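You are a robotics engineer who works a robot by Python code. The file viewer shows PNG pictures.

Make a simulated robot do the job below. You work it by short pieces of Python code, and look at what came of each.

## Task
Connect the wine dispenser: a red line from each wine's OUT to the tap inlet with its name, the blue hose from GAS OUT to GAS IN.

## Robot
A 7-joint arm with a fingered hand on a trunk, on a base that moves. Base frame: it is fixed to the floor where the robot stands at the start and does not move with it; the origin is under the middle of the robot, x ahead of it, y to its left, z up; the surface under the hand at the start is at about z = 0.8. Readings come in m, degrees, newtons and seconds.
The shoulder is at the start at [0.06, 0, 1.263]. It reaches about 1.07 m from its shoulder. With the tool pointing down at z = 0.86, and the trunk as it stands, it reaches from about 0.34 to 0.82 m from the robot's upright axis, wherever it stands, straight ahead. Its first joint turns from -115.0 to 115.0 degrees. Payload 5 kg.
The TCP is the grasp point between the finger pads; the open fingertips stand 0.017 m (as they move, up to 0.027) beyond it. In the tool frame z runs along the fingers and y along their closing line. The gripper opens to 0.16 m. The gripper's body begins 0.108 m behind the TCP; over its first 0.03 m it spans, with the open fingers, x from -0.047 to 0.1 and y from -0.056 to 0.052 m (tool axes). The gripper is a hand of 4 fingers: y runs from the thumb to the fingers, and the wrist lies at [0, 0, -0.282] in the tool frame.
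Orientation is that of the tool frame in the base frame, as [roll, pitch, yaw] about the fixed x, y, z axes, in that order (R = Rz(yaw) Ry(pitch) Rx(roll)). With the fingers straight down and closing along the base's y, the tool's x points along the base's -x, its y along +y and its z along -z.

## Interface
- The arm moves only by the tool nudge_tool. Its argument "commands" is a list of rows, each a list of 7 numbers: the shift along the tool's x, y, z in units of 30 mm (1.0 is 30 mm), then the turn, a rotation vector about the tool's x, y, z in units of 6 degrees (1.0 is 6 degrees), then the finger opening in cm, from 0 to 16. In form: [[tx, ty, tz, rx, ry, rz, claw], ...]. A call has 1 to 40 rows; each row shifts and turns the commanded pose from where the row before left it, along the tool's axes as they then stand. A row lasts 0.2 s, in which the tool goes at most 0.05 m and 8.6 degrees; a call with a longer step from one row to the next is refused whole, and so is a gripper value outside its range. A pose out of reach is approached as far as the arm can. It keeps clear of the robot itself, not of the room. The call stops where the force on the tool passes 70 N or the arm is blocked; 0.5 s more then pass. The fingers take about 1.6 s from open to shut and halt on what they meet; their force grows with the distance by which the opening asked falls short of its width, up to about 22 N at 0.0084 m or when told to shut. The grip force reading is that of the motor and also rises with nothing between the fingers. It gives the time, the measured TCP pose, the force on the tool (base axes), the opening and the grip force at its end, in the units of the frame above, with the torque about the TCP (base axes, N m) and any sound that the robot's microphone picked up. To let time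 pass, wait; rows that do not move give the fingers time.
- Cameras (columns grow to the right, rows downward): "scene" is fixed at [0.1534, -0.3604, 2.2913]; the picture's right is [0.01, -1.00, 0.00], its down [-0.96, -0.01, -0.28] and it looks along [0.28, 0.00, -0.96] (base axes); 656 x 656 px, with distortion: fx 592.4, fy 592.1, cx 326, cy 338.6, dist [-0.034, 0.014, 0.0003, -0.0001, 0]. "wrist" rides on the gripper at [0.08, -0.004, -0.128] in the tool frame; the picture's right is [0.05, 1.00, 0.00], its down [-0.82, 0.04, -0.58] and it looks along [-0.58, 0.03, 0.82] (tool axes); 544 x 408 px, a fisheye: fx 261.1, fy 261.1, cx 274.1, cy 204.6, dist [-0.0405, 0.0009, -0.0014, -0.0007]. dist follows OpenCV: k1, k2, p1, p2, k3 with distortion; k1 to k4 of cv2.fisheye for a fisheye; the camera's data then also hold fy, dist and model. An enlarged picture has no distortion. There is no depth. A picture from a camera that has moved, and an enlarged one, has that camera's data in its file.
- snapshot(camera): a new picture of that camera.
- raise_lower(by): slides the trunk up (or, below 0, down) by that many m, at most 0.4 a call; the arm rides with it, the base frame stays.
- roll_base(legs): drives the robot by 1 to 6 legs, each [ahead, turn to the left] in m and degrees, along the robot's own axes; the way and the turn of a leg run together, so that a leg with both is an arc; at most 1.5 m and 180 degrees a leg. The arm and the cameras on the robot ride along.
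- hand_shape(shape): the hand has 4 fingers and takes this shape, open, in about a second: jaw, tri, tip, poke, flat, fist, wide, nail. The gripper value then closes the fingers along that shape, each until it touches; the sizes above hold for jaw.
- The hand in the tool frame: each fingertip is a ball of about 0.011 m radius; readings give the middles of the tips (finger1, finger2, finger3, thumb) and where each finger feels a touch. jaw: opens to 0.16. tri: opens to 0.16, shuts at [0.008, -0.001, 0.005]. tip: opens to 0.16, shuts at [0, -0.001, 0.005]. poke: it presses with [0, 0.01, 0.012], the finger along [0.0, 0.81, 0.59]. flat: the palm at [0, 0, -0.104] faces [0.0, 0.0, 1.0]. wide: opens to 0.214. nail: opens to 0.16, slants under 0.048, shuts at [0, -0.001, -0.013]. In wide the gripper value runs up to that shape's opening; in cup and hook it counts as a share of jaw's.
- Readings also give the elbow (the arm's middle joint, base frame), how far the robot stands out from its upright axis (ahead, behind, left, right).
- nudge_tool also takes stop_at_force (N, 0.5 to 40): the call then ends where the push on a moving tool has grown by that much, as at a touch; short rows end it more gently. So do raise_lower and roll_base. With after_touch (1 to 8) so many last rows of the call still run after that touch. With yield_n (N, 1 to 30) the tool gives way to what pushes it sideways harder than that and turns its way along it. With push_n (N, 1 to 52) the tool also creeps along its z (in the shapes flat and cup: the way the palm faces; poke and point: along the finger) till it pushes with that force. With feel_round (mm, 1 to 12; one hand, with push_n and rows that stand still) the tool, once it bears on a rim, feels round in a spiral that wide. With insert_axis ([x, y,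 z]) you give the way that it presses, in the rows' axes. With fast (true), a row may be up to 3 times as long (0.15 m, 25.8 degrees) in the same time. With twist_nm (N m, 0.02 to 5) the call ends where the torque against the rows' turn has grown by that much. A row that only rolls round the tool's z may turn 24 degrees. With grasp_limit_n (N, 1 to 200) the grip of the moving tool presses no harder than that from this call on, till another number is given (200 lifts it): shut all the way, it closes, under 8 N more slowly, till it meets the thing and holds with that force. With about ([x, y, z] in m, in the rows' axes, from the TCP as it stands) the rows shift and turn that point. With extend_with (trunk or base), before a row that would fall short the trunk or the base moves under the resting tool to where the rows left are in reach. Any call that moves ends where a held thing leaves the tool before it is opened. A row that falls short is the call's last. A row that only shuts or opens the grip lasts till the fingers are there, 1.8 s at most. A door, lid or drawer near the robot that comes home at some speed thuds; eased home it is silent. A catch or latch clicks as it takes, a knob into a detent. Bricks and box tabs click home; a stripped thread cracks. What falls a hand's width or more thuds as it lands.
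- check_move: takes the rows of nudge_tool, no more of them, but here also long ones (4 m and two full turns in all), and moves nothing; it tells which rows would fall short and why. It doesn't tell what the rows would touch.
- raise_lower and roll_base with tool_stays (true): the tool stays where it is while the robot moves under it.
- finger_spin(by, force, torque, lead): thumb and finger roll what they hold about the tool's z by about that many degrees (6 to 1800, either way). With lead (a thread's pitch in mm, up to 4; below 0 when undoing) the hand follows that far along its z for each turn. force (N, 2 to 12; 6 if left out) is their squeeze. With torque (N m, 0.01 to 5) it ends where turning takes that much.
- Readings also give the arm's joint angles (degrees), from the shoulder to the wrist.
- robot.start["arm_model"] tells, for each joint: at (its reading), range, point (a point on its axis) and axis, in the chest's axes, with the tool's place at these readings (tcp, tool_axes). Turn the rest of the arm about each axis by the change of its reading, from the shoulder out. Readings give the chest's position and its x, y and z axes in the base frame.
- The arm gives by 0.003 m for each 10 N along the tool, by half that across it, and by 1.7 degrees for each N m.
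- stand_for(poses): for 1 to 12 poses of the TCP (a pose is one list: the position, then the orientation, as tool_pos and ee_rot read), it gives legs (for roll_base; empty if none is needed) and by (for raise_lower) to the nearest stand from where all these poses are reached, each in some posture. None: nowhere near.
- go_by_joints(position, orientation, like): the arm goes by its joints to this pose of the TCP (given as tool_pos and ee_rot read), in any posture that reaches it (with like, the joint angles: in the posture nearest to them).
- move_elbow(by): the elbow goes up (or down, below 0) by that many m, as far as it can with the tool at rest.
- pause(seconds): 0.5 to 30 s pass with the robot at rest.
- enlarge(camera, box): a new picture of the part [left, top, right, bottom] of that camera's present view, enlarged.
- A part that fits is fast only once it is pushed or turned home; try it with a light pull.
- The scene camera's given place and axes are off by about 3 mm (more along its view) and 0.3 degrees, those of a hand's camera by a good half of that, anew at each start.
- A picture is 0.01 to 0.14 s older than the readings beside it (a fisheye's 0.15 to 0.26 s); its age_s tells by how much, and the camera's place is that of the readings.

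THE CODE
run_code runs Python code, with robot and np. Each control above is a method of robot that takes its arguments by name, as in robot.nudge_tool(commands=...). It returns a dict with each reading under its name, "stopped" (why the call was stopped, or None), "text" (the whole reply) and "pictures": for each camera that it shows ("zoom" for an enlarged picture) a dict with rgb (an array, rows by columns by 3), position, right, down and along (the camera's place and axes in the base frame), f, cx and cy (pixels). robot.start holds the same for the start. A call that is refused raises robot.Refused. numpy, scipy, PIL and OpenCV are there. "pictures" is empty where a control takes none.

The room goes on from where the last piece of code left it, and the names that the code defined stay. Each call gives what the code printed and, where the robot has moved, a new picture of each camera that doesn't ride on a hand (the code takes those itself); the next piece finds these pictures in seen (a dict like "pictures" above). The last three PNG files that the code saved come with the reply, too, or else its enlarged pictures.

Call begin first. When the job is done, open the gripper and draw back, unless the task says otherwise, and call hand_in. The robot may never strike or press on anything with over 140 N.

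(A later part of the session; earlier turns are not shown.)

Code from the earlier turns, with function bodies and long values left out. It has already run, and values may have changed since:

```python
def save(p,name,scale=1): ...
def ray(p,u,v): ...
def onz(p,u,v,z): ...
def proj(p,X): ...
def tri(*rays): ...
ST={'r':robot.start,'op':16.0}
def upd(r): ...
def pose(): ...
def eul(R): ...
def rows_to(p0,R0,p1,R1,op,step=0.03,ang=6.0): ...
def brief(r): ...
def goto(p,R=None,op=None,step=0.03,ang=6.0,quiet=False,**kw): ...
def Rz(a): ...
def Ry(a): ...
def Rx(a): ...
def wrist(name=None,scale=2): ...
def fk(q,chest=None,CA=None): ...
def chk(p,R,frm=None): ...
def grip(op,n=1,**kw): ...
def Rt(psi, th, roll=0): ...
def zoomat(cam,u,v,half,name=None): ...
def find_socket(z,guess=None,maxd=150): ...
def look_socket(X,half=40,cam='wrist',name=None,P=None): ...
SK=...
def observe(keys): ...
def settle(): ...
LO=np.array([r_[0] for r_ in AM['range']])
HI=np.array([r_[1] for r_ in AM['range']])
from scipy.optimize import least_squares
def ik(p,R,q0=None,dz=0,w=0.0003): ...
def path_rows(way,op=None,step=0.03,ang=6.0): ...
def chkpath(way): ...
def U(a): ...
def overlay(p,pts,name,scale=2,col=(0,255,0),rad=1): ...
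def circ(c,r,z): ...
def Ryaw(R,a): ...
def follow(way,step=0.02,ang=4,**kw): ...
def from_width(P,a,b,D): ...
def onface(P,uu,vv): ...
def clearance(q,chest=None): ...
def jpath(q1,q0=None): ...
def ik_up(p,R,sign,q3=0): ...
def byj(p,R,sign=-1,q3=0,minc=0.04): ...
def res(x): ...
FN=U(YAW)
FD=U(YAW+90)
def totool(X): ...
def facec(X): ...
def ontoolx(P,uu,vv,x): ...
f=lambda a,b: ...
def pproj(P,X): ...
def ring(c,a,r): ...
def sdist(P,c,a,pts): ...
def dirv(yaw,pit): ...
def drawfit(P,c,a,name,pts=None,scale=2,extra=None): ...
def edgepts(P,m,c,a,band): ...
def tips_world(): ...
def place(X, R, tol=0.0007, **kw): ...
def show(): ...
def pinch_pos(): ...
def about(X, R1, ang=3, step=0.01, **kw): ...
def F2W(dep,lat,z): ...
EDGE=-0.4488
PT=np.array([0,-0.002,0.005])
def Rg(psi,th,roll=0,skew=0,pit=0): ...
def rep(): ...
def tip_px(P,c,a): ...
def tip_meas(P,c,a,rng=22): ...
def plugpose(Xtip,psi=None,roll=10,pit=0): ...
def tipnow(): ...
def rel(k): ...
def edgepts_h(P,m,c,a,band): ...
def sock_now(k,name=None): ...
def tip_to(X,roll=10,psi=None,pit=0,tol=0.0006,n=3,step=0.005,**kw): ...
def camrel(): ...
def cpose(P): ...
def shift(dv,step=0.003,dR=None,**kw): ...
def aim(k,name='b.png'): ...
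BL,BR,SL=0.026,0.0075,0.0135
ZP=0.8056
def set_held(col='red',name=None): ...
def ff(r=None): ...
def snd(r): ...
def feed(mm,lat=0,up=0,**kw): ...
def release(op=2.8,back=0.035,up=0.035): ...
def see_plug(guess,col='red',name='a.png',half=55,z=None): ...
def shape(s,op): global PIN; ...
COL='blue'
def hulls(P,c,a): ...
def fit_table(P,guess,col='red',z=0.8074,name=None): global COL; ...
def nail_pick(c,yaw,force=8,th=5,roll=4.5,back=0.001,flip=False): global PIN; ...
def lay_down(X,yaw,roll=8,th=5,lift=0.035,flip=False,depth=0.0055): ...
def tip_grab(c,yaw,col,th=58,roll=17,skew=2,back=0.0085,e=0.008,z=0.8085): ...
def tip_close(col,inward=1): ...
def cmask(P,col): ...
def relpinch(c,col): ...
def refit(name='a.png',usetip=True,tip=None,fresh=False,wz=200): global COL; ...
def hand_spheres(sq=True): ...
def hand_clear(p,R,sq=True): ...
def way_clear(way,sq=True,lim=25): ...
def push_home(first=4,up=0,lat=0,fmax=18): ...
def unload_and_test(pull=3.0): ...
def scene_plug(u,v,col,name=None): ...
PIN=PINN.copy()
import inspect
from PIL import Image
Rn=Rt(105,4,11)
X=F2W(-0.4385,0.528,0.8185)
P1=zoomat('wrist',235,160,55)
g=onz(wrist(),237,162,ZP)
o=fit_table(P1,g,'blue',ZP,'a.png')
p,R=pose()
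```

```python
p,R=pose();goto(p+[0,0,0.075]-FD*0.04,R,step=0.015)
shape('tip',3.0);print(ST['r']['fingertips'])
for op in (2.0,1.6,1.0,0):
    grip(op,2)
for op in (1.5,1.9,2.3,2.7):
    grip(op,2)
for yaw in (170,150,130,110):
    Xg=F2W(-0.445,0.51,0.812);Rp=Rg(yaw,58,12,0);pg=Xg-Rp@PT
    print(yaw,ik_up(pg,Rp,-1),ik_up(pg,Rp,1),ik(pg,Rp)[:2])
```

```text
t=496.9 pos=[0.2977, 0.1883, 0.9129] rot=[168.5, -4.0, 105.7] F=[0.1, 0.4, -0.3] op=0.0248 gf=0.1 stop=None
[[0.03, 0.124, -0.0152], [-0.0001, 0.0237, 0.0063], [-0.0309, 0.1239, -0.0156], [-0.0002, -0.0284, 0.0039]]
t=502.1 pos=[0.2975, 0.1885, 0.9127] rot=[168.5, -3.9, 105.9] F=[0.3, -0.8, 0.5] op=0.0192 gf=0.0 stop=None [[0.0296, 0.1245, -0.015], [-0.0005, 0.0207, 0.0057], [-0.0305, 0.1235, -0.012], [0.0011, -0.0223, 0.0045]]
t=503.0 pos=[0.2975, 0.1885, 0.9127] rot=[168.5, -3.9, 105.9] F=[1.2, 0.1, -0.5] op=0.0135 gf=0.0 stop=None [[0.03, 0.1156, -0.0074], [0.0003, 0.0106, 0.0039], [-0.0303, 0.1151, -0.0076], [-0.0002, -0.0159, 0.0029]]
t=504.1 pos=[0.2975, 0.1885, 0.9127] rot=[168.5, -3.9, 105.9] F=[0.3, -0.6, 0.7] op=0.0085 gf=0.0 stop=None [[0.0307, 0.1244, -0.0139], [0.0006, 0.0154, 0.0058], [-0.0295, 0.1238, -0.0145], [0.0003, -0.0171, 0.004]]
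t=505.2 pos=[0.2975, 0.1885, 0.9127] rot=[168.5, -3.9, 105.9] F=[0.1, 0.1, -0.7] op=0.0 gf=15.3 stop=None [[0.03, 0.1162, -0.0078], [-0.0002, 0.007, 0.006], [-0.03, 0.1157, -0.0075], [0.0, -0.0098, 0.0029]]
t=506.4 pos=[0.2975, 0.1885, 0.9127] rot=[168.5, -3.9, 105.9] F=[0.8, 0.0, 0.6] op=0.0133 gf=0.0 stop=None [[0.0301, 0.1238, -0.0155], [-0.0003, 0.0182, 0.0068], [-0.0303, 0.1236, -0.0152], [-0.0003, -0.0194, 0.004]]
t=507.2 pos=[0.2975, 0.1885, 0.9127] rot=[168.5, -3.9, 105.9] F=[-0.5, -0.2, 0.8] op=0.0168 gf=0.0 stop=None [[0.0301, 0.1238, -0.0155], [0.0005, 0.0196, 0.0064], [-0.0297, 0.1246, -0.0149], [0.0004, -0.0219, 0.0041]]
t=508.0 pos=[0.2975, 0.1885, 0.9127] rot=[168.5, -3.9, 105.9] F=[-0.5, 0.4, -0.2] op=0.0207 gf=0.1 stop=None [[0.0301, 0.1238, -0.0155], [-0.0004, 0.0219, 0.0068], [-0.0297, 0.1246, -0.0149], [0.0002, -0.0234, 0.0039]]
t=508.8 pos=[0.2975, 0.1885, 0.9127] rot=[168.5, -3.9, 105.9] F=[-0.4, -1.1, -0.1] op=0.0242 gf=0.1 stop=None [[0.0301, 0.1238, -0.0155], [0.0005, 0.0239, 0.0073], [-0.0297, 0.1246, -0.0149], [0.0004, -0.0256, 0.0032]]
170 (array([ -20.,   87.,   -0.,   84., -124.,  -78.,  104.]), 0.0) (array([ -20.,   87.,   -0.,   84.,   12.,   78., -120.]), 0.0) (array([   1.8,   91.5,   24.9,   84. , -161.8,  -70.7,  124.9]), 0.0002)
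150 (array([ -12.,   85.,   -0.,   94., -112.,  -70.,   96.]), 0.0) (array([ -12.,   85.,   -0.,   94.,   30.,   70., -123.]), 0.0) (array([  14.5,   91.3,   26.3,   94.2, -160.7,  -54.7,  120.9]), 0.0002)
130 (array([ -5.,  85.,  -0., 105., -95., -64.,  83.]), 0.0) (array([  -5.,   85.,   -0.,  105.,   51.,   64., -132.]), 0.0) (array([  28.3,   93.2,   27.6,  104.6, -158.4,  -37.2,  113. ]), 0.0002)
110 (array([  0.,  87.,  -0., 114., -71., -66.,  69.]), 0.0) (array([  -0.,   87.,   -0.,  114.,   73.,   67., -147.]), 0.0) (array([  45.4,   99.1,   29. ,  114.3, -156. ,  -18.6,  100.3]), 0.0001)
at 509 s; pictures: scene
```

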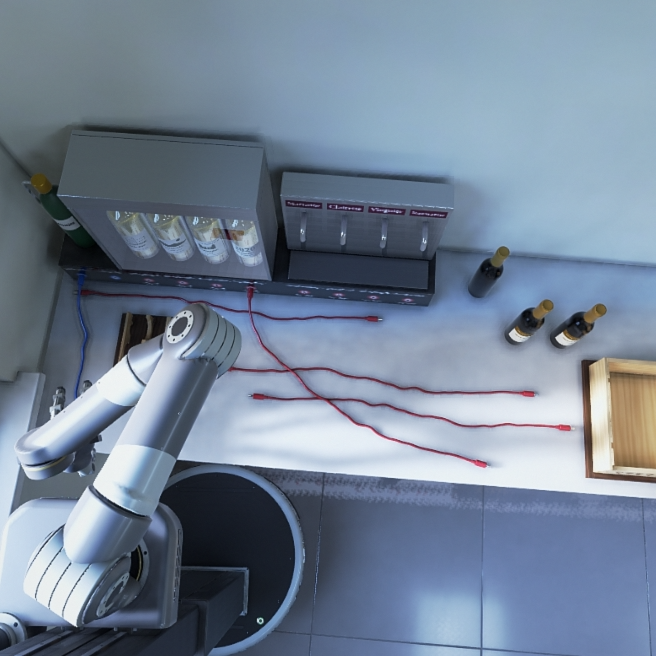

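```python
def cnt(p,R,op):
    C,rad=hand_spheres(False);C=C.copy();w=op/200-0.008
    C[14:17,1]+=w;C[17:19,1]-=w;C[19,1]-=0.6*w
    Wc=p+C@R.T;v=Wc-SK['mt'];Q=np.stack([v@FN,v@FD,Wc[:,2]],1)
    d=np.linalg.norm(np.maximum(np.maximum(np.array([EDGE,-2,0.75])-Q,Q-np.array([1,1,0.8])),0),axis=1)-rad
    return (d[[7,14,17,18,19]]*1000).round(0)
for dep in (-0.443,-0.448):
  for yaw in (120,130,140,150):
    for roll in (14,18):
        Xg=F2W(dep,0.515,0.8085);Rp=Rg(yaw,58,roll,0);pg=Xg-Rp@PT
        print(dep,yaw,roll,cnt(pg,Rp,1.5),cnt(pg,Rp,3.0),{k:v for k,v in hand_clear(pg,Rp,False).items() if v[0]<25 and k!='counter'})
```

```text
-0.443 120 14 [14.  2.  2.  4. 13.] [14.  4.  7.  9. 14.] {}
-0.443 120 18 [22.  3.  1.  3. 10.] [22.  6.  7.  8. 12.] {}
-0.443 130 14 [14.  2. -1. -1.  9.] [14.  4.  4.  2.  8.] {'rack': (13, 11)}
-0.443 130 18 [22.  3. -2. -3.  5.] [22.  6.  3.  1.  4.] {'rack': (16, 11)}
-0.443 140 14 [14.  2. -5. -6.  9.] [14.  4. -1. -5.  8.] {'rack': (5, 11), 'sill': (17, 0)}
-0.443 140 18 [22.  3. -5. -8.  5.] [22.  6. -1. -7.  3.] {'rack': (7, 11), 'sill': (23, 7)}
-0.443 150 14 [14.  2. -8. -7.  9.] [14.  4. -6. -8.  8.] {'rack': (8, 12), 'sill': (6, 7)}
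-0.443 150 18 [22.  3. -9. -9.  5.] [ 22.   6.  -6. -12.   3.] {'rack': (9, 12), 'sill': (7, 7)}
-0.448 120 14 [14.  2.  7.  9. 16.] [14.  4. 12. 14. 18.] {}
-0.448 120 18 [22.  3.  6.  8. 14.] [22.  6. 12. 13. 15.] {}
-0.448 130 14 [14.  2.  4.  3. 10.] [14.  4.  9.  7. 10.] {'rack': (18, 11)}
-0.448 130 18 [22.  3.  3.  2.  6.] [22.  6.  8.  6.  7.] {'rack': (21, 11)}
-0.448 140 14 [14.  2.  0. -3.  9.] [14.  4.  4. -1.  8.] {'rack': (9, 11), 'sill': (17, 0)}
-0.448 140 18 [22.  3. -1. -5.  5.] [22.  6.  4. -2.  3.] {'rack': (12, 11), 'sill': (23, 7)}
-0.448 150 14 [14.  2. -4. -6.  9.] [14.  4. -1. -7.  8.] {'rack': (8, 12), 'sill': (6, 7)}
-0.448 150 18 [22.  3. -4. -9.  5.] [ 22.   6.  -1. -10.   3.] {'rack': (9, 12), 'sill': (7, 7)}
at 509 s; pictures: none, as the robot has not moved
```

```python
p,R=pose();goto(F2W(-0.42,0.36,0.98),R,op=3.0,step=0.03)
Rp=Rg(128,58,16,0);pg=F2W(-0.44,0.42,0.97)
q,e=ik_up(pg,Rp,-1,0);print(q,e,jpath(q),ST['r']['joint angles'])
q0=np.array(ST['r']['joint angles'])
for t in np.linspace(0,1,7):
    pp,RR,pts,_=fk(q0+(q-q0)*t);print(facec(pp),{k:v for k,v in hand_clear(pp,RR,False).items() if v[0]<80})
```

```text
t=509.3 pos=[0.2974, 0.1885, 0.9135] rot=[169.0, -4.1, 105.7] F=[0.4, 0.7, -0.4] op=0.0271 gf=0.1 stop=None
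[  11.   62.    0.  126. -108.  -64.   82.] 0.0 {'wall': 0.066, 'disp': 0.211, 'bottle': 0.649, 'counter': 0.038} [29.1, 86.1, 52.2, 146.7, -156.2, 78.9, 90.1]
[-0.4328  0.4623  0.9131] {}
[-0.4714  0.4631  0.877 ] {'rack': (58, 7), 'counter': (62, 14)}
[-0.503   0.4555  0.8592] {'rack': (69, 7), 'counter': (50, 7), 'sill': (74, 0)}
[-0.5179  0.4464  0.8607] {'counter': (42, 7)}
[-0.5115  0.4389  0.8802] {'counter': (61, 7)}
[-0.4849  0.4318  0.9163] {}
[-0.4454  0.4207  0.9687] {}
at 509 s; pictures: scene
```

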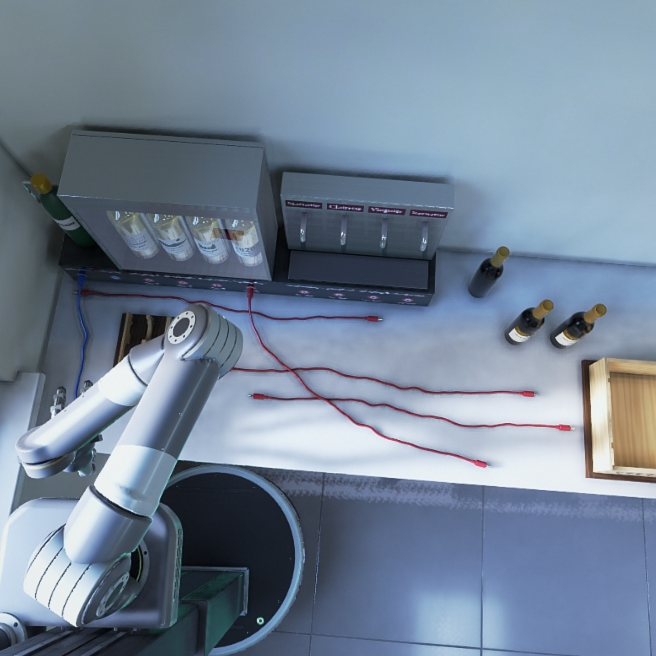

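```python
p,R=pose();goto([0.42,0.16,0.96],R,step=0.03);print(ST['r']['joint angles'])
Rp=Rg(128,58,16,0);pg=F2W(-0.41,0.42,0.97)
q,e=ik_up(pg,Rp,-1,0);print(q,e,jpath(q))
q0=np.array(ST['r']['joint angles'])
for t in np.linspace(0,1,7):
    pp,RR,pts,_=fk(q0+(q-q0)*t);print(facec(pp),{k:v for k,v in hand_clear(pp,RR,False).items() if v[0]<80})
```

```text
t=510.9 pos=[0.4205, 0.1594, 0.9594] rot=[169.0, -4.1, 105.8] F=[-0.6, 0.4, 0.6] op=0.0276 gf=0.0 stop=None
[40.0, 77.8, 62.0, 136.6, -132.8, 66.7, 69.3]
[  10.   63.   -0.  120. -108.  -68.   87.] 0.0 {'wall': 0.056, 'disp': 0.175, 'bottle': 0.655, 'counter': 0.067}
[-0.3103  0.4425  0.9608] {}
[-0.3384  0.4708  0.92  ] {'rack': (67, 14)}
[-0.3676  0.4842  0.8946] {'rack': (58, 14), 'counter': (74, 17)}
[-0.391   0.4843  0.8868] {'rack': (68, 15), 'counter': (66, 17)}
[-0.4051  0.4731  0.8969] {'rack': (73, 8), 'counter': (76, 17)}
[-0.41    0.4526  0.9245] {}
[-0.4086  0.4241  0.9685] {}
at 511 s; pictures: scene
```

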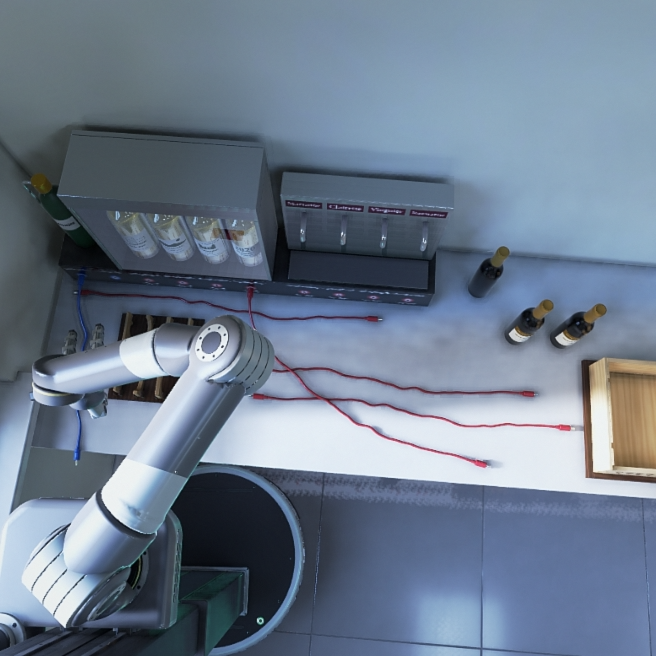

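```python
byj(pg,Rp)
grip(4.6)
Xh=F2W(-0.450,0.515,0.85)
way=[(F2W(-0.44,0.49,0.90),Rp),(Xh-Rp@PT,Rp)];print(way_clear(way,False),chkpath(way))
follow(way);settle()
o=see_plug(F2W(-0.4595,0.525,ZP),'blue','a.png')
wrist('w.png');
```

```text
[  10.   63.   -0.  120. -108.  -68.   87.] 0.0 {'wall': 0.056, 'disp': 0.175, 'bottle': 0.655, 'counter': 0.067}
t=515.6 pos=[0.3189, 0.1435, 0.9705] rot=[151.5, -54.5, 152.1] F=[-0.3, -0.5, 0.8] op=0.0276 gf=0.1 stop=None [9.7, 62.6, -0.8, 120.5, -108.1, -68.1, 86.6]
t=516.4 pos=[0.319, 0.1437, 0.9703] rot=[151.5, -54.5, 152.1] F=[0.1, 0.0, 1.0] op=0.043 gf=0.0 stop=None [[0.0301, 0.1238, -0.0155], [-0.0002, 0.0333, 0.0071], [-0.0297, 0.1246, -0.0149], [-0.0003, -0.0349, 0.0049]]
{} 3 rows: every row is in reach
t=518.7 pos=[0.2883, 0.239, 0.8549] rot=[151.6, -54.7, 151.6] F=[-1.3, 0.6, -0.5] op=0.0432 gf=0.0 stop=None [3.7, 81.0, 6.3, 111.6, -99.0, -56.3, 76.1]
plug [0.2732 0.2545 0.8056] 182.2 0.5 face [-0.4626  0.5273  0.8056]
at 519 s; pictures: scene, a.png, w.png
```

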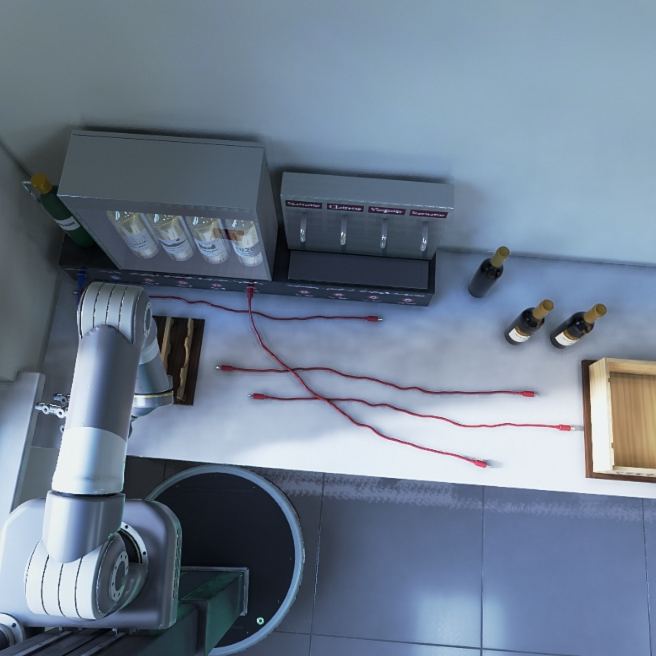

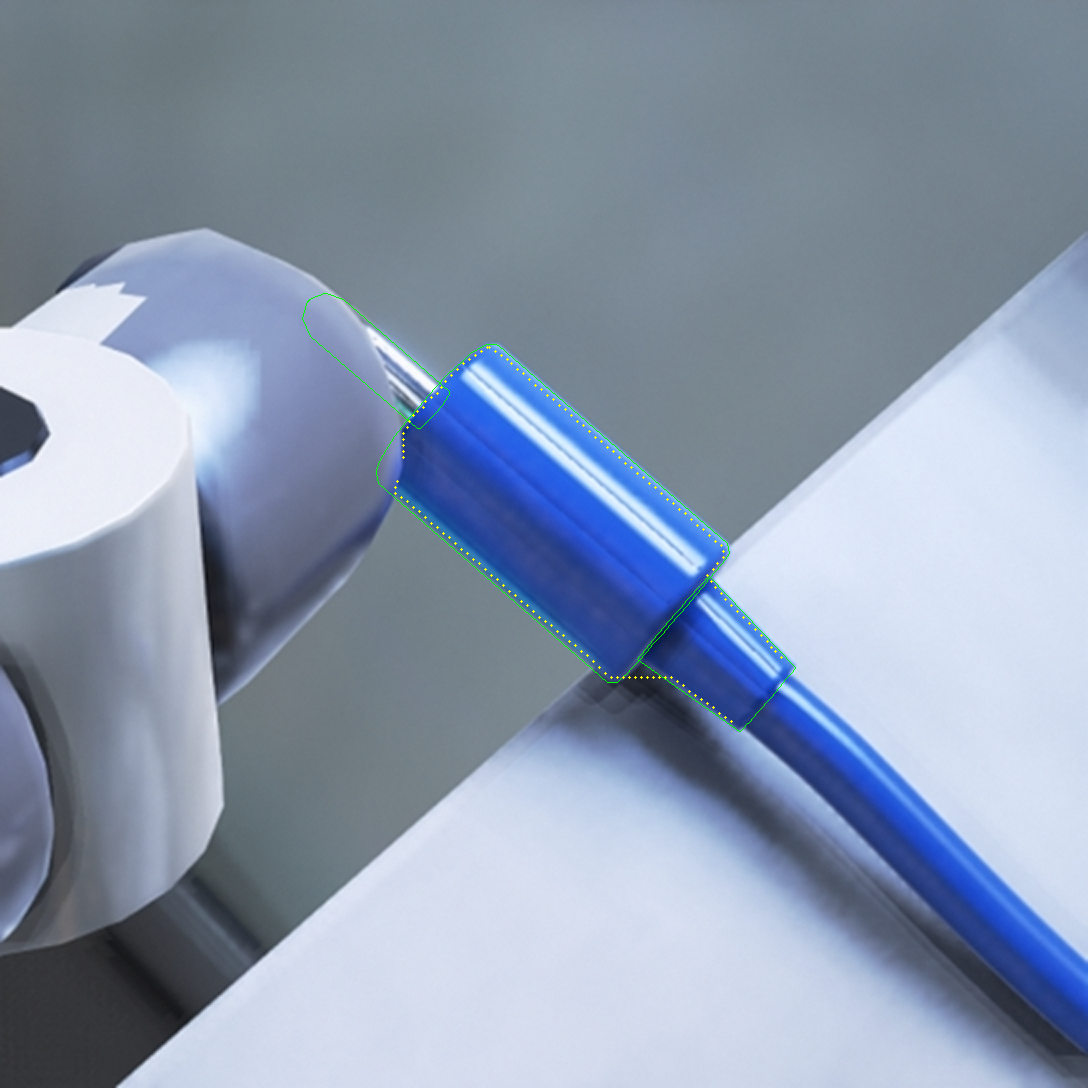

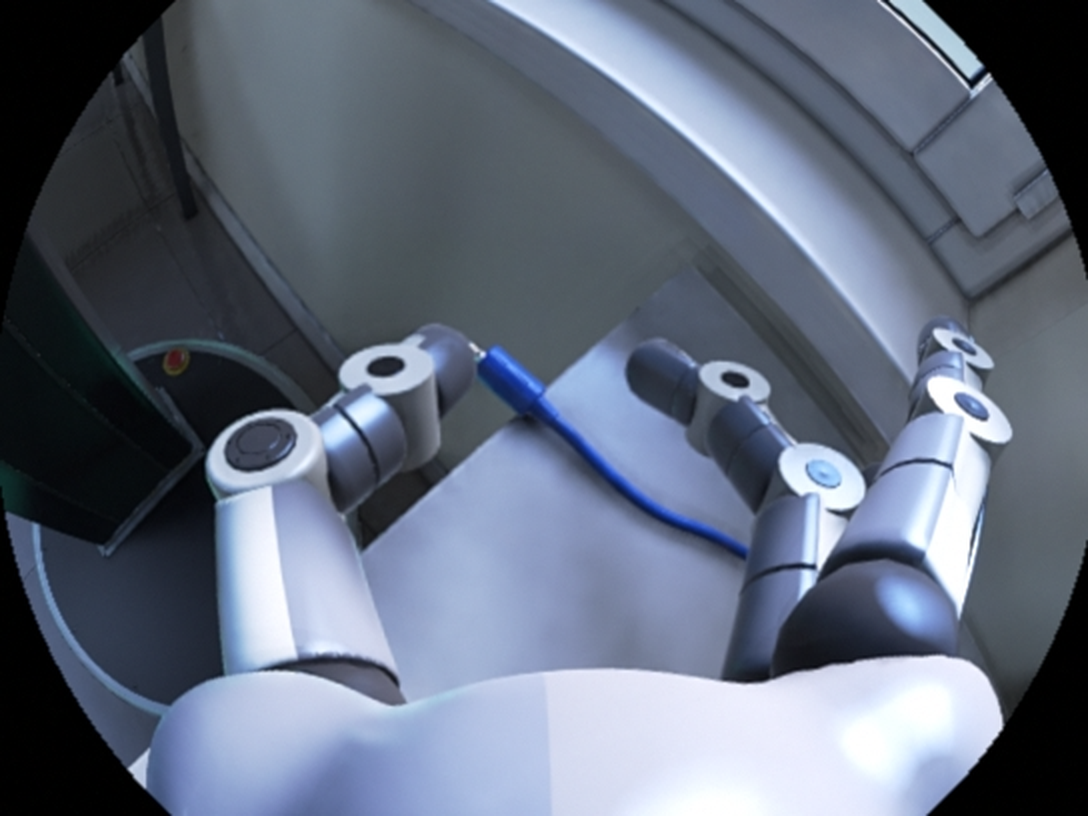

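```python
Rp=Rg(130,58,11,0)
X=F2W(-0.451,0.526,0.8095)
place(X+[0,0,0.022],Rp,step=0.008,tol=0.0015)
place(X,Rp,step=0.003,tol=0.001,stop_at_force=4);settle();show()
def strip(ims,name,sz=544):
    Image.fromarray(np.concatenate([np.array(Image.fromarray(i['rgb']).resize((sz,sz))) for i in ims],1)).save(name)
ims=[zoomat('wrist',272,190,75)]
for op in (4.0,3.4):
    grip(op);ims.append(zoomat('wrist',272,190,75))
strip(ims,'a.png');show()
```

```text
pinch [0.2835 0.252  0.8308] err [-1.2 -0.4 -0.7] t=520.6 pos=[0.2873, 0.2497, 0.8338] rot=[160.0, -56.2, 147.1] F=[-0.8, 0.5, 0.7] op=0.0432 gf=0.0 stop=None
pinch [0.2844 0.2524 0.8111] err [-0.3  0.   1.6] t=524.0 pos=[0.2882, 0.2501, 0.8141] rot=[159.7, -55.9, 147.0] F=[-0.5, 0.4, 0.6] op=0.0432 gf=0.1 stop=None
  tips [[0.3741, 0.3263, 0.8713], [0.3099, 0.276, 0.8168], [0.4025, 0.309, 0.8217], [0.2598, 0.2314, 0.8047]] 
  touch None F [0.29, 0.03, 0.19] T [-0.03, 0.04, 0.02] op 0.0432 gf 0.1
t=525.2 pos=[0.2881, 0.2501, 0.8143] rot=[159.8, -55.9, 147.0] F=[0.2, -0.5, 0.2] op=0.0393 gf=0.2 stop=None [[0.03, 0.1234, -0.0137], [0.0005, 0.0284, 0.0057], [-0.0297, 0.1239, -0.0142], [0.0009, -0.0322, 0.0041]]
t=526.1 pos=[0.2881, 0.25, 0.8143] rot=[159.8, -55.9, 147.0] F=[-0.2, 0.5, -0.3] op=0.0327 gf=0.0 stop=None [[0.0301, 0.1196, -0.0107], [0.0004, 0.0277, 0.0068], [-0.0304, 0.1234, -0.0139], [0.0004, -0.0289, 0.004]]
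  tips [[0.3687, 0.3271, 0.868], [0.3056, 0.2725, 0.8164], [0.4015, 0.3087, 0.8203], [0.2644, 0.2347, 0.8069]] 
  touch None F [0.03, -0.17, -0.03] T [0.01, -0.01, -0.02] op 0.0327 gf 0.0
at 526 s; pictures: scene, a.png
```

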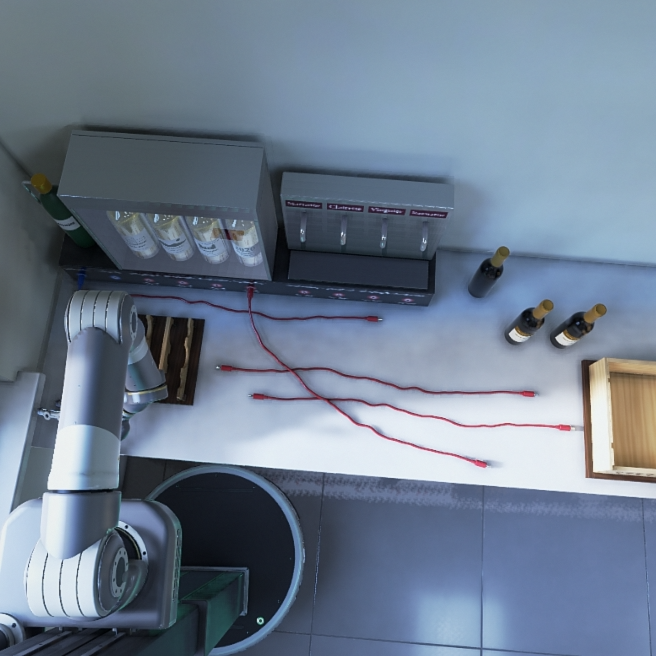

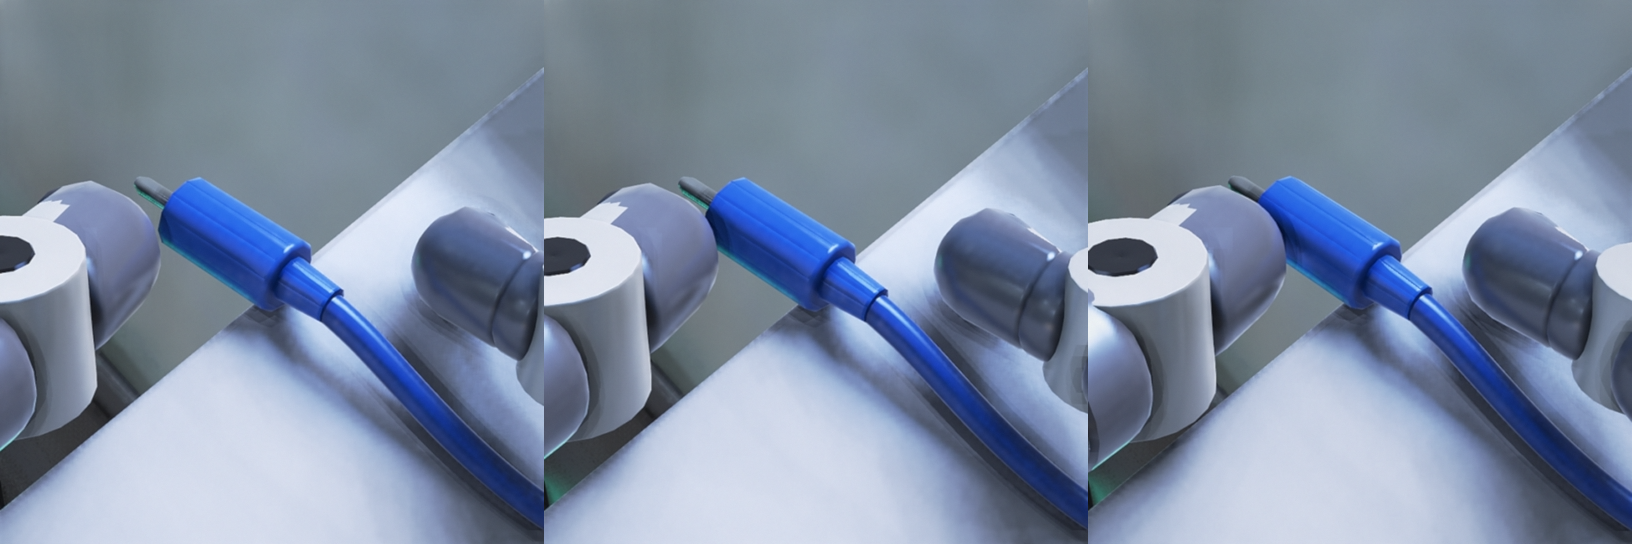

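```python
place(F2W(-0.451,0.526,0.809),Rp,step=0.003,tol=0.0008)
ims=[]
for op in (2.9,2.5,2.1):
    grip(op);ims.append(zoomat('wrist',272,190,75))
strip(ims,'a.png');show()
```

```text
pinch [0.2847 0.2527 0.8086] err [ 0.1  0.3 -0.4] t=527.6 pos=[0.2886, 0.2504, 0.8116] rot=[159.7, -56.6, 147.2] F=[0.3, -0.2, 0.1] op=0.0338 gf=0.0 stop=None
t=528.5 pos=[0.2886, 0.2503, 0.8115] rot=[159.7, -56.6, 147.2] F=[0.4, 0.4, -0.4] op=0.0281 gf=0.0 stop=None [[0.0306, 0.1209, -0.0118], [0.0002, 0.0237, 0.0068], [-0.0304, 0.1243, -0.0139], [0.0003, -0.0269, 0.0047]]
t=529.3 pos=[0.2886, 0.2503, 0.8115] rot=[159.7, -56.6, 147.2] F=[0.6, 0.3, 0.4] op=0.026 gf=0.0 stop=None [[0.0305, 0.1247, -0.0148], [-0.0001, 0.0212, 0.0052], [-0.0297, 0.1212, -0.0112], [0.0001, -0.0248, 0.0039]]
t=530.2 pos=[0.2886, 0.2504, 0.8116] rot=[159.7, -56.6, 147.2] F=[-0.1, -0.9, 0.0] op=0.0209 gf=0.0 stop=None [[0.03, 0.1197, -0.0095], [0.0002, 0.0177, 0.005], [-0.0296, 0.1234, -0.0149], [0.0007, -0.0221, 0.0028]]
  tips [[0.3691, 0.3281, 0.8644], [0.2995, 0.2652, 0.8126], [0.402, 0.3088, 0.8181], [0.2704, 0.2387, 0.8065]] 
  touch None F [-0.15, -0.18, 0.16] T [0.01, 0.0, -0.01] op 0.0209 gf 0.0
at 530 s; pictures: scene, a.png
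```

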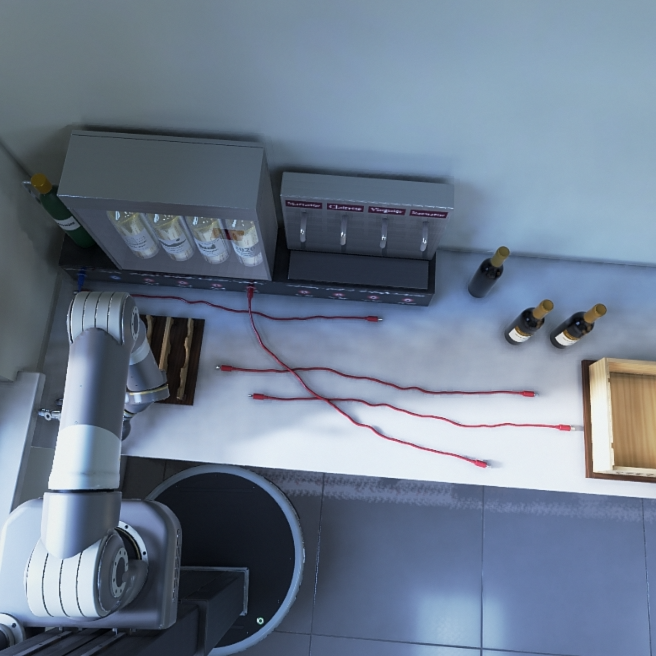

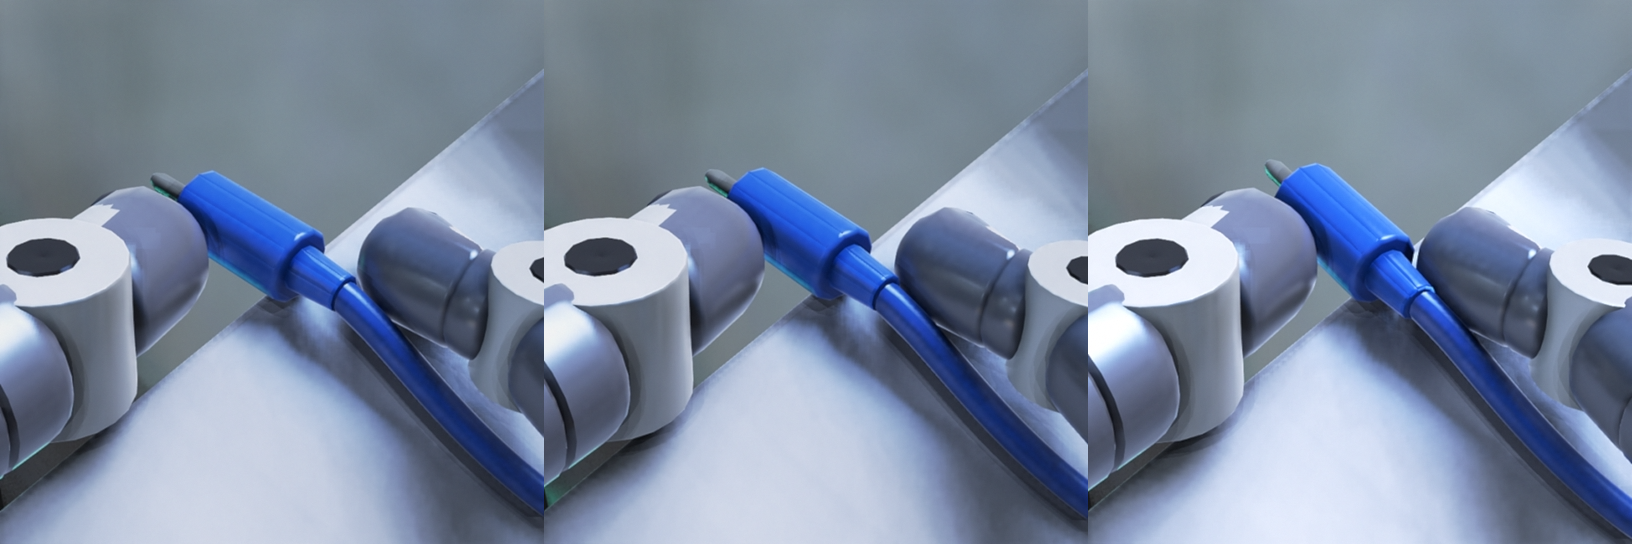

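```python
o=relpinch(F2W(-0.461,0.53,ZP),'blue')
T=tips_world();print([facec(t) for t in T[[1,3]]])
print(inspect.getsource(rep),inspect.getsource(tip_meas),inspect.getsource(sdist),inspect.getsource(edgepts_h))
```

```text
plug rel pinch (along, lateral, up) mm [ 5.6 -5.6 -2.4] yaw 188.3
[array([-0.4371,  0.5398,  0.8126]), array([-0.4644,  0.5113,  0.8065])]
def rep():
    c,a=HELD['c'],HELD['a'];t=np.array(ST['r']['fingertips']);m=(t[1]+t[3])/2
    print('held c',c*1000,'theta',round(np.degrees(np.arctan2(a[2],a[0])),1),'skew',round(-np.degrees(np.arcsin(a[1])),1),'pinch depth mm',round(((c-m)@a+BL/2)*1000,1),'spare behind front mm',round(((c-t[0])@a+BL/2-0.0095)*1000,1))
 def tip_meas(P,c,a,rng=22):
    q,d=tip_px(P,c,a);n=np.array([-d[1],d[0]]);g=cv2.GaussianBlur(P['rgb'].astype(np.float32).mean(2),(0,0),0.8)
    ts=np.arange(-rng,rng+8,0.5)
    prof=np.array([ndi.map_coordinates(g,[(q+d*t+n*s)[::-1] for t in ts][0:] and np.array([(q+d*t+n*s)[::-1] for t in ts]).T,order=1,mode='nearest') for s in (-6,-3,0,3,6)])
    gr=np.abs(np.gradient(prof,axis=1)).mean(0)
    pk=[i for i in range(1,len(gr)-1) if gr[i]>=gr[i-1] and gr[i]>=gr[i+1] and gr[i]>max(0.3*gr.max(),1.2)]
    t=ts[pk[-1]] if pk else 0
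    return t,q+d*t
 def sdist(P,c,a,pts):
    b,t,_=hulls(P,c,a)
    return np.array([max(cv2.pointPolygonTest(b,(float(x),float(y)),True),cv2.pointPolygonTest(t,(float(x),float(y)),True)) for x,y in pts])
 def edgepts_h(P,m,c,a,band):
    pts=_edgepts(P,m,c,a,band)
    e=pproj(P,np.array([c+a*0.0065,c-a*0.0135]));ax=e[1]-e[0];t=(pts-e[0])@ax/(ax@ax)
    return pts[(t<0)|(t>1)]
at 531 s; pictures: a.png
```

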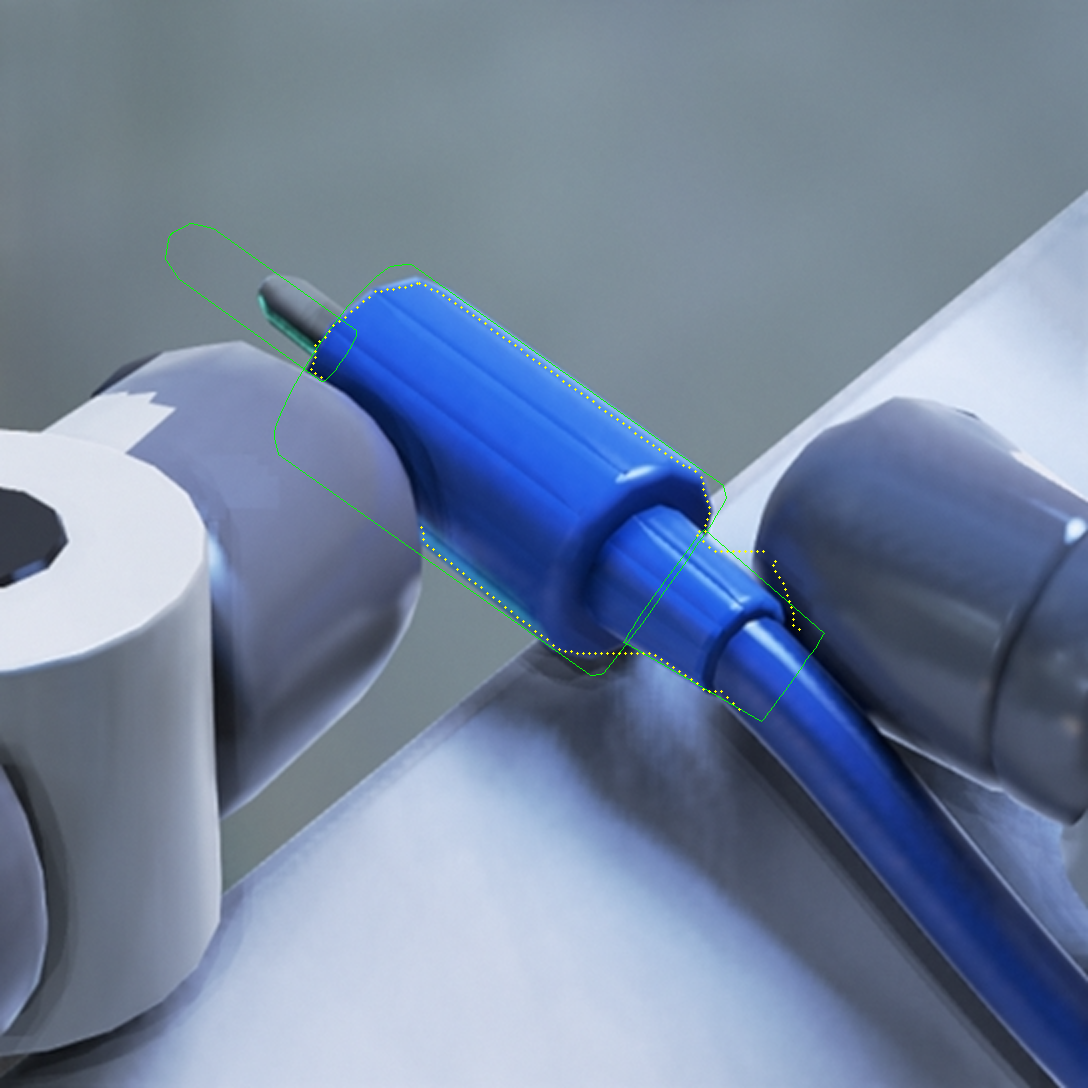

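```python
def fit_free(P,c0,yaw0,pit0,col,tip=None,boot=None,outl=None,name='a.png',zc=None):
    global COL
    COL=col
    def un(x): return c0+x[:3]/1000,U(yaw0+x[3])*np.cos(np.radians(pit0+x[4]))+np.array([0,0,np.sin(np.radians(pit0+x[4]))])
    def f(e):
        x=e-1;c,a=un(x);o=[]
        if tip is not None: o.append(2*(pproj(P,c+a*(BL/2+SL-0.0008))[0]-np.array(tip)/2))
        if boot is not None: o.append(2*(pproj(P,c-a*(BL/2+0.0102))[0]-np.array(boot)/2))
        if outl is not None: o.append(sdist(P,c,a,np.array(outl)/2.)-1.0)
        if zc is not None: o.append([(c[2]-zc)*1000*5])
        return np.concatenate(o)
    s=least_squares(f,np.ones(5),diff_step=0.05);c,a=un(s.x-1)
    print('centre',facec(c),'yaw',round(yaw0+s.x[3]-1,1),'pitch',round(pit0+s.x[4]-1,1),'res',np.abs(s.fun).max().round(1),'rear',facec(c-a*BL/2))
    drawfit(P,c,a,name);return c,a
P=zoomat('wrist',272,185,55)
outl=[(440,294),(500,334),(600,402),(690,466),(710,505),(422,540),(480,590),(550,645),(580,654),(380,292),(330,328)]
c,a=fit_free(P,F2W(-0.461,0.53,0.80),172,-25,'blue',tip=(275,292),boot=(748,650),outl=outl)
```

```text
centre [-0.4602  0.5327  0.8011] yaw 171.3 pitch -23.9 res 3.3 rear [-0.4484  0.5317  0.8064]
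at 531 s; pictures: a.png
```

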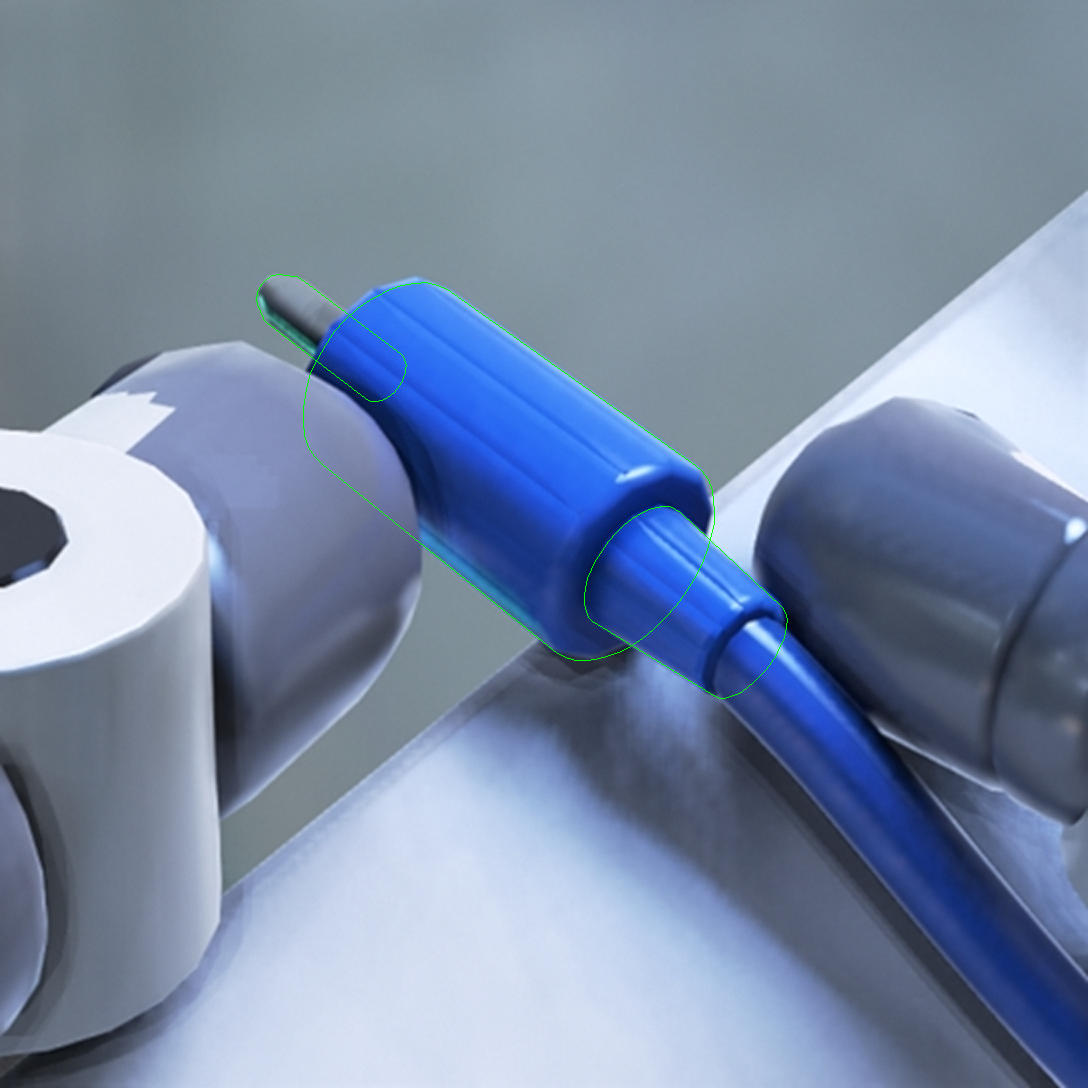

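```python
Rp=Rg(133,48,15,0)
X=F2W(-0.4545,0.526,0.8078);pg=X-Rp@PT
print(cnt(pg,Rp,2.1),cnt(pg,Rp,1.5),hand_clear(pg,Rp,False),hand_clear(pg,Rp,True)['counter'])
about(X,Rp,ang=2,step=0.002);place(X,Rp,step=0.002,tol=0.0008);settle();show()
ims=[zoomat('wrist',272,190,60)]
for op in (1.75,1.4):
    grip(op);ims.append(zoomat('wrist',272,190,60))
strip(ims,'a.png');show()
```

```text
[21.  2. 11. 11. 19.] [21.  1.  9.  9. 19.] {'rack': (38, 11), 'counter': (2, 14), 'plinth': (291, 24), 'cab': (277, 24), 'wall': (34, 0), 'sill': (13, 0), 'bottle': (812, 24)} (0, 14)
t=532.2 pos=[0.2841, 0.2491, 0.8114] rot=[158.0, -45.8, 149.2] F=[-0.3, -1.2, 1.7] op=0.0201 gf=0.1 stop=None [-2.0, 81.7, 7.1, 112.0, -93.8, -44.5, 66.8]
pinch [0.2803 0.2542 0.8081] err [-0.9  1.6  0.3] t=534.4 pos=[0.2836, 0.2522, 0.8118] rot=[158.2, -46.0, 149.0] F=[-0.4, -3.8, 1.4] op=0.0201 gf=0.0 stop=None
  tips [[0.3661, 0.3354, 0.8812], [0.2954, 0.2716, 0.8127], [0.3956, 0.3142, 0.8317], [0.2659, 0.2398, 0.8032]] 
  touch [[0.0331, 0.137, -0.015], [-0.0061, 0.0189, 0.0192], None, None] F [-1.19, -3.0, 0.62] T [0.17, -0.04, -0.09] op 0.02 gf 0.0
t=535.8 pos=[0.2859, 0.2504, 0.8125] rot=[158.0, -46.3, 148.6] F=[1.1, -5.6, 2.9] op=0.0166 gf=2.9 stop=None [[0.03, 0.1132, -0.0053], [-0.0002, 0.0157, 0.0049], [-0.0301, 0.1094, -0.0043], [0.0002, -0.0199, 0.0031]]
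t=536.5 pos=[0.2859, 0.2505, 0.8126] rot=[158.0, -46.2, 148.6] F=[1.7, -5.1, 2.8] op=0.0159 gf=6.4 stop=None [[0.0305, 0.1107, -0.0035], [-0.0002, 0.0157, 0.0049], [-0.0296, 0.1, 0.0023], [0.0, -0.0197, 0.0035]]
  tips [[0.3482, 0.3312, 0.8656], [0.2954, 0.2639, 0.8134], [0.3739, 0.3064, 0.8157], [0.2705, 0.24, 0.8052]] 
  touch [[0.0375, 0.1238, -0.0003], [-0.0018, 0.0088, 0.0102], None, [0.0006, -0.0086, 0.0078]] F [0.86, -3.71, 2.24] T [0.4, -0.04, -0.36] op 0.0159 gf 6.4
at 537 s; pictures: scene, a.png
```

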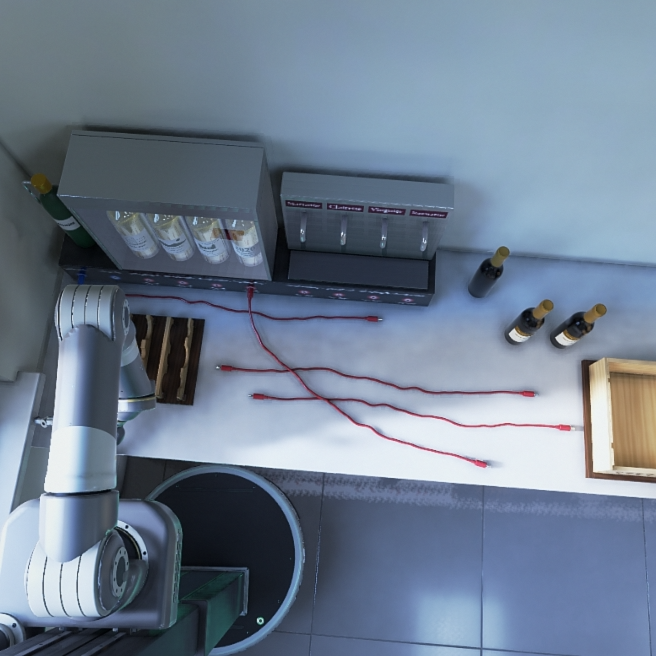

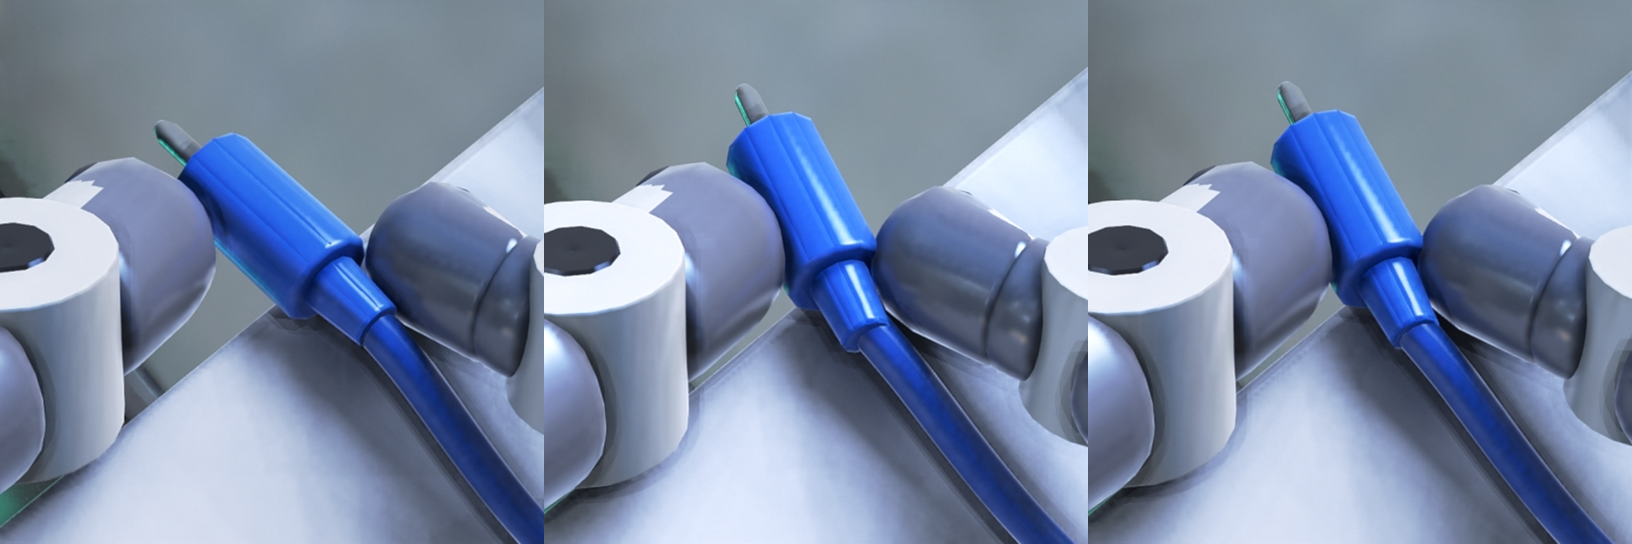

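```python
shift(-FD*0.012+FN*0.002+[0,0,0.002],step=0.003);settle();show()
P=zoomat('wrist',272,185,55);save(P,'b.png',2)
wrist('w.png');
```

```text
tips [[0.3512, 0.3238, 0.8677], [0.294, 0.2557, 0.8126], [0.3871, 0.3013, 0.8249], [0.2697, 0.2303, 0.805]] 
  touch [None, [0.0005, 0.0078, 0.0086], None, [0.001, -0.0087, 0.0098]] F [0.29, 0.09, -0.2] T [-0.01, -0.01, 0.02] op 0.0145 gf 1.6
at 539 s; pictures: scene, b.png, w.png
```

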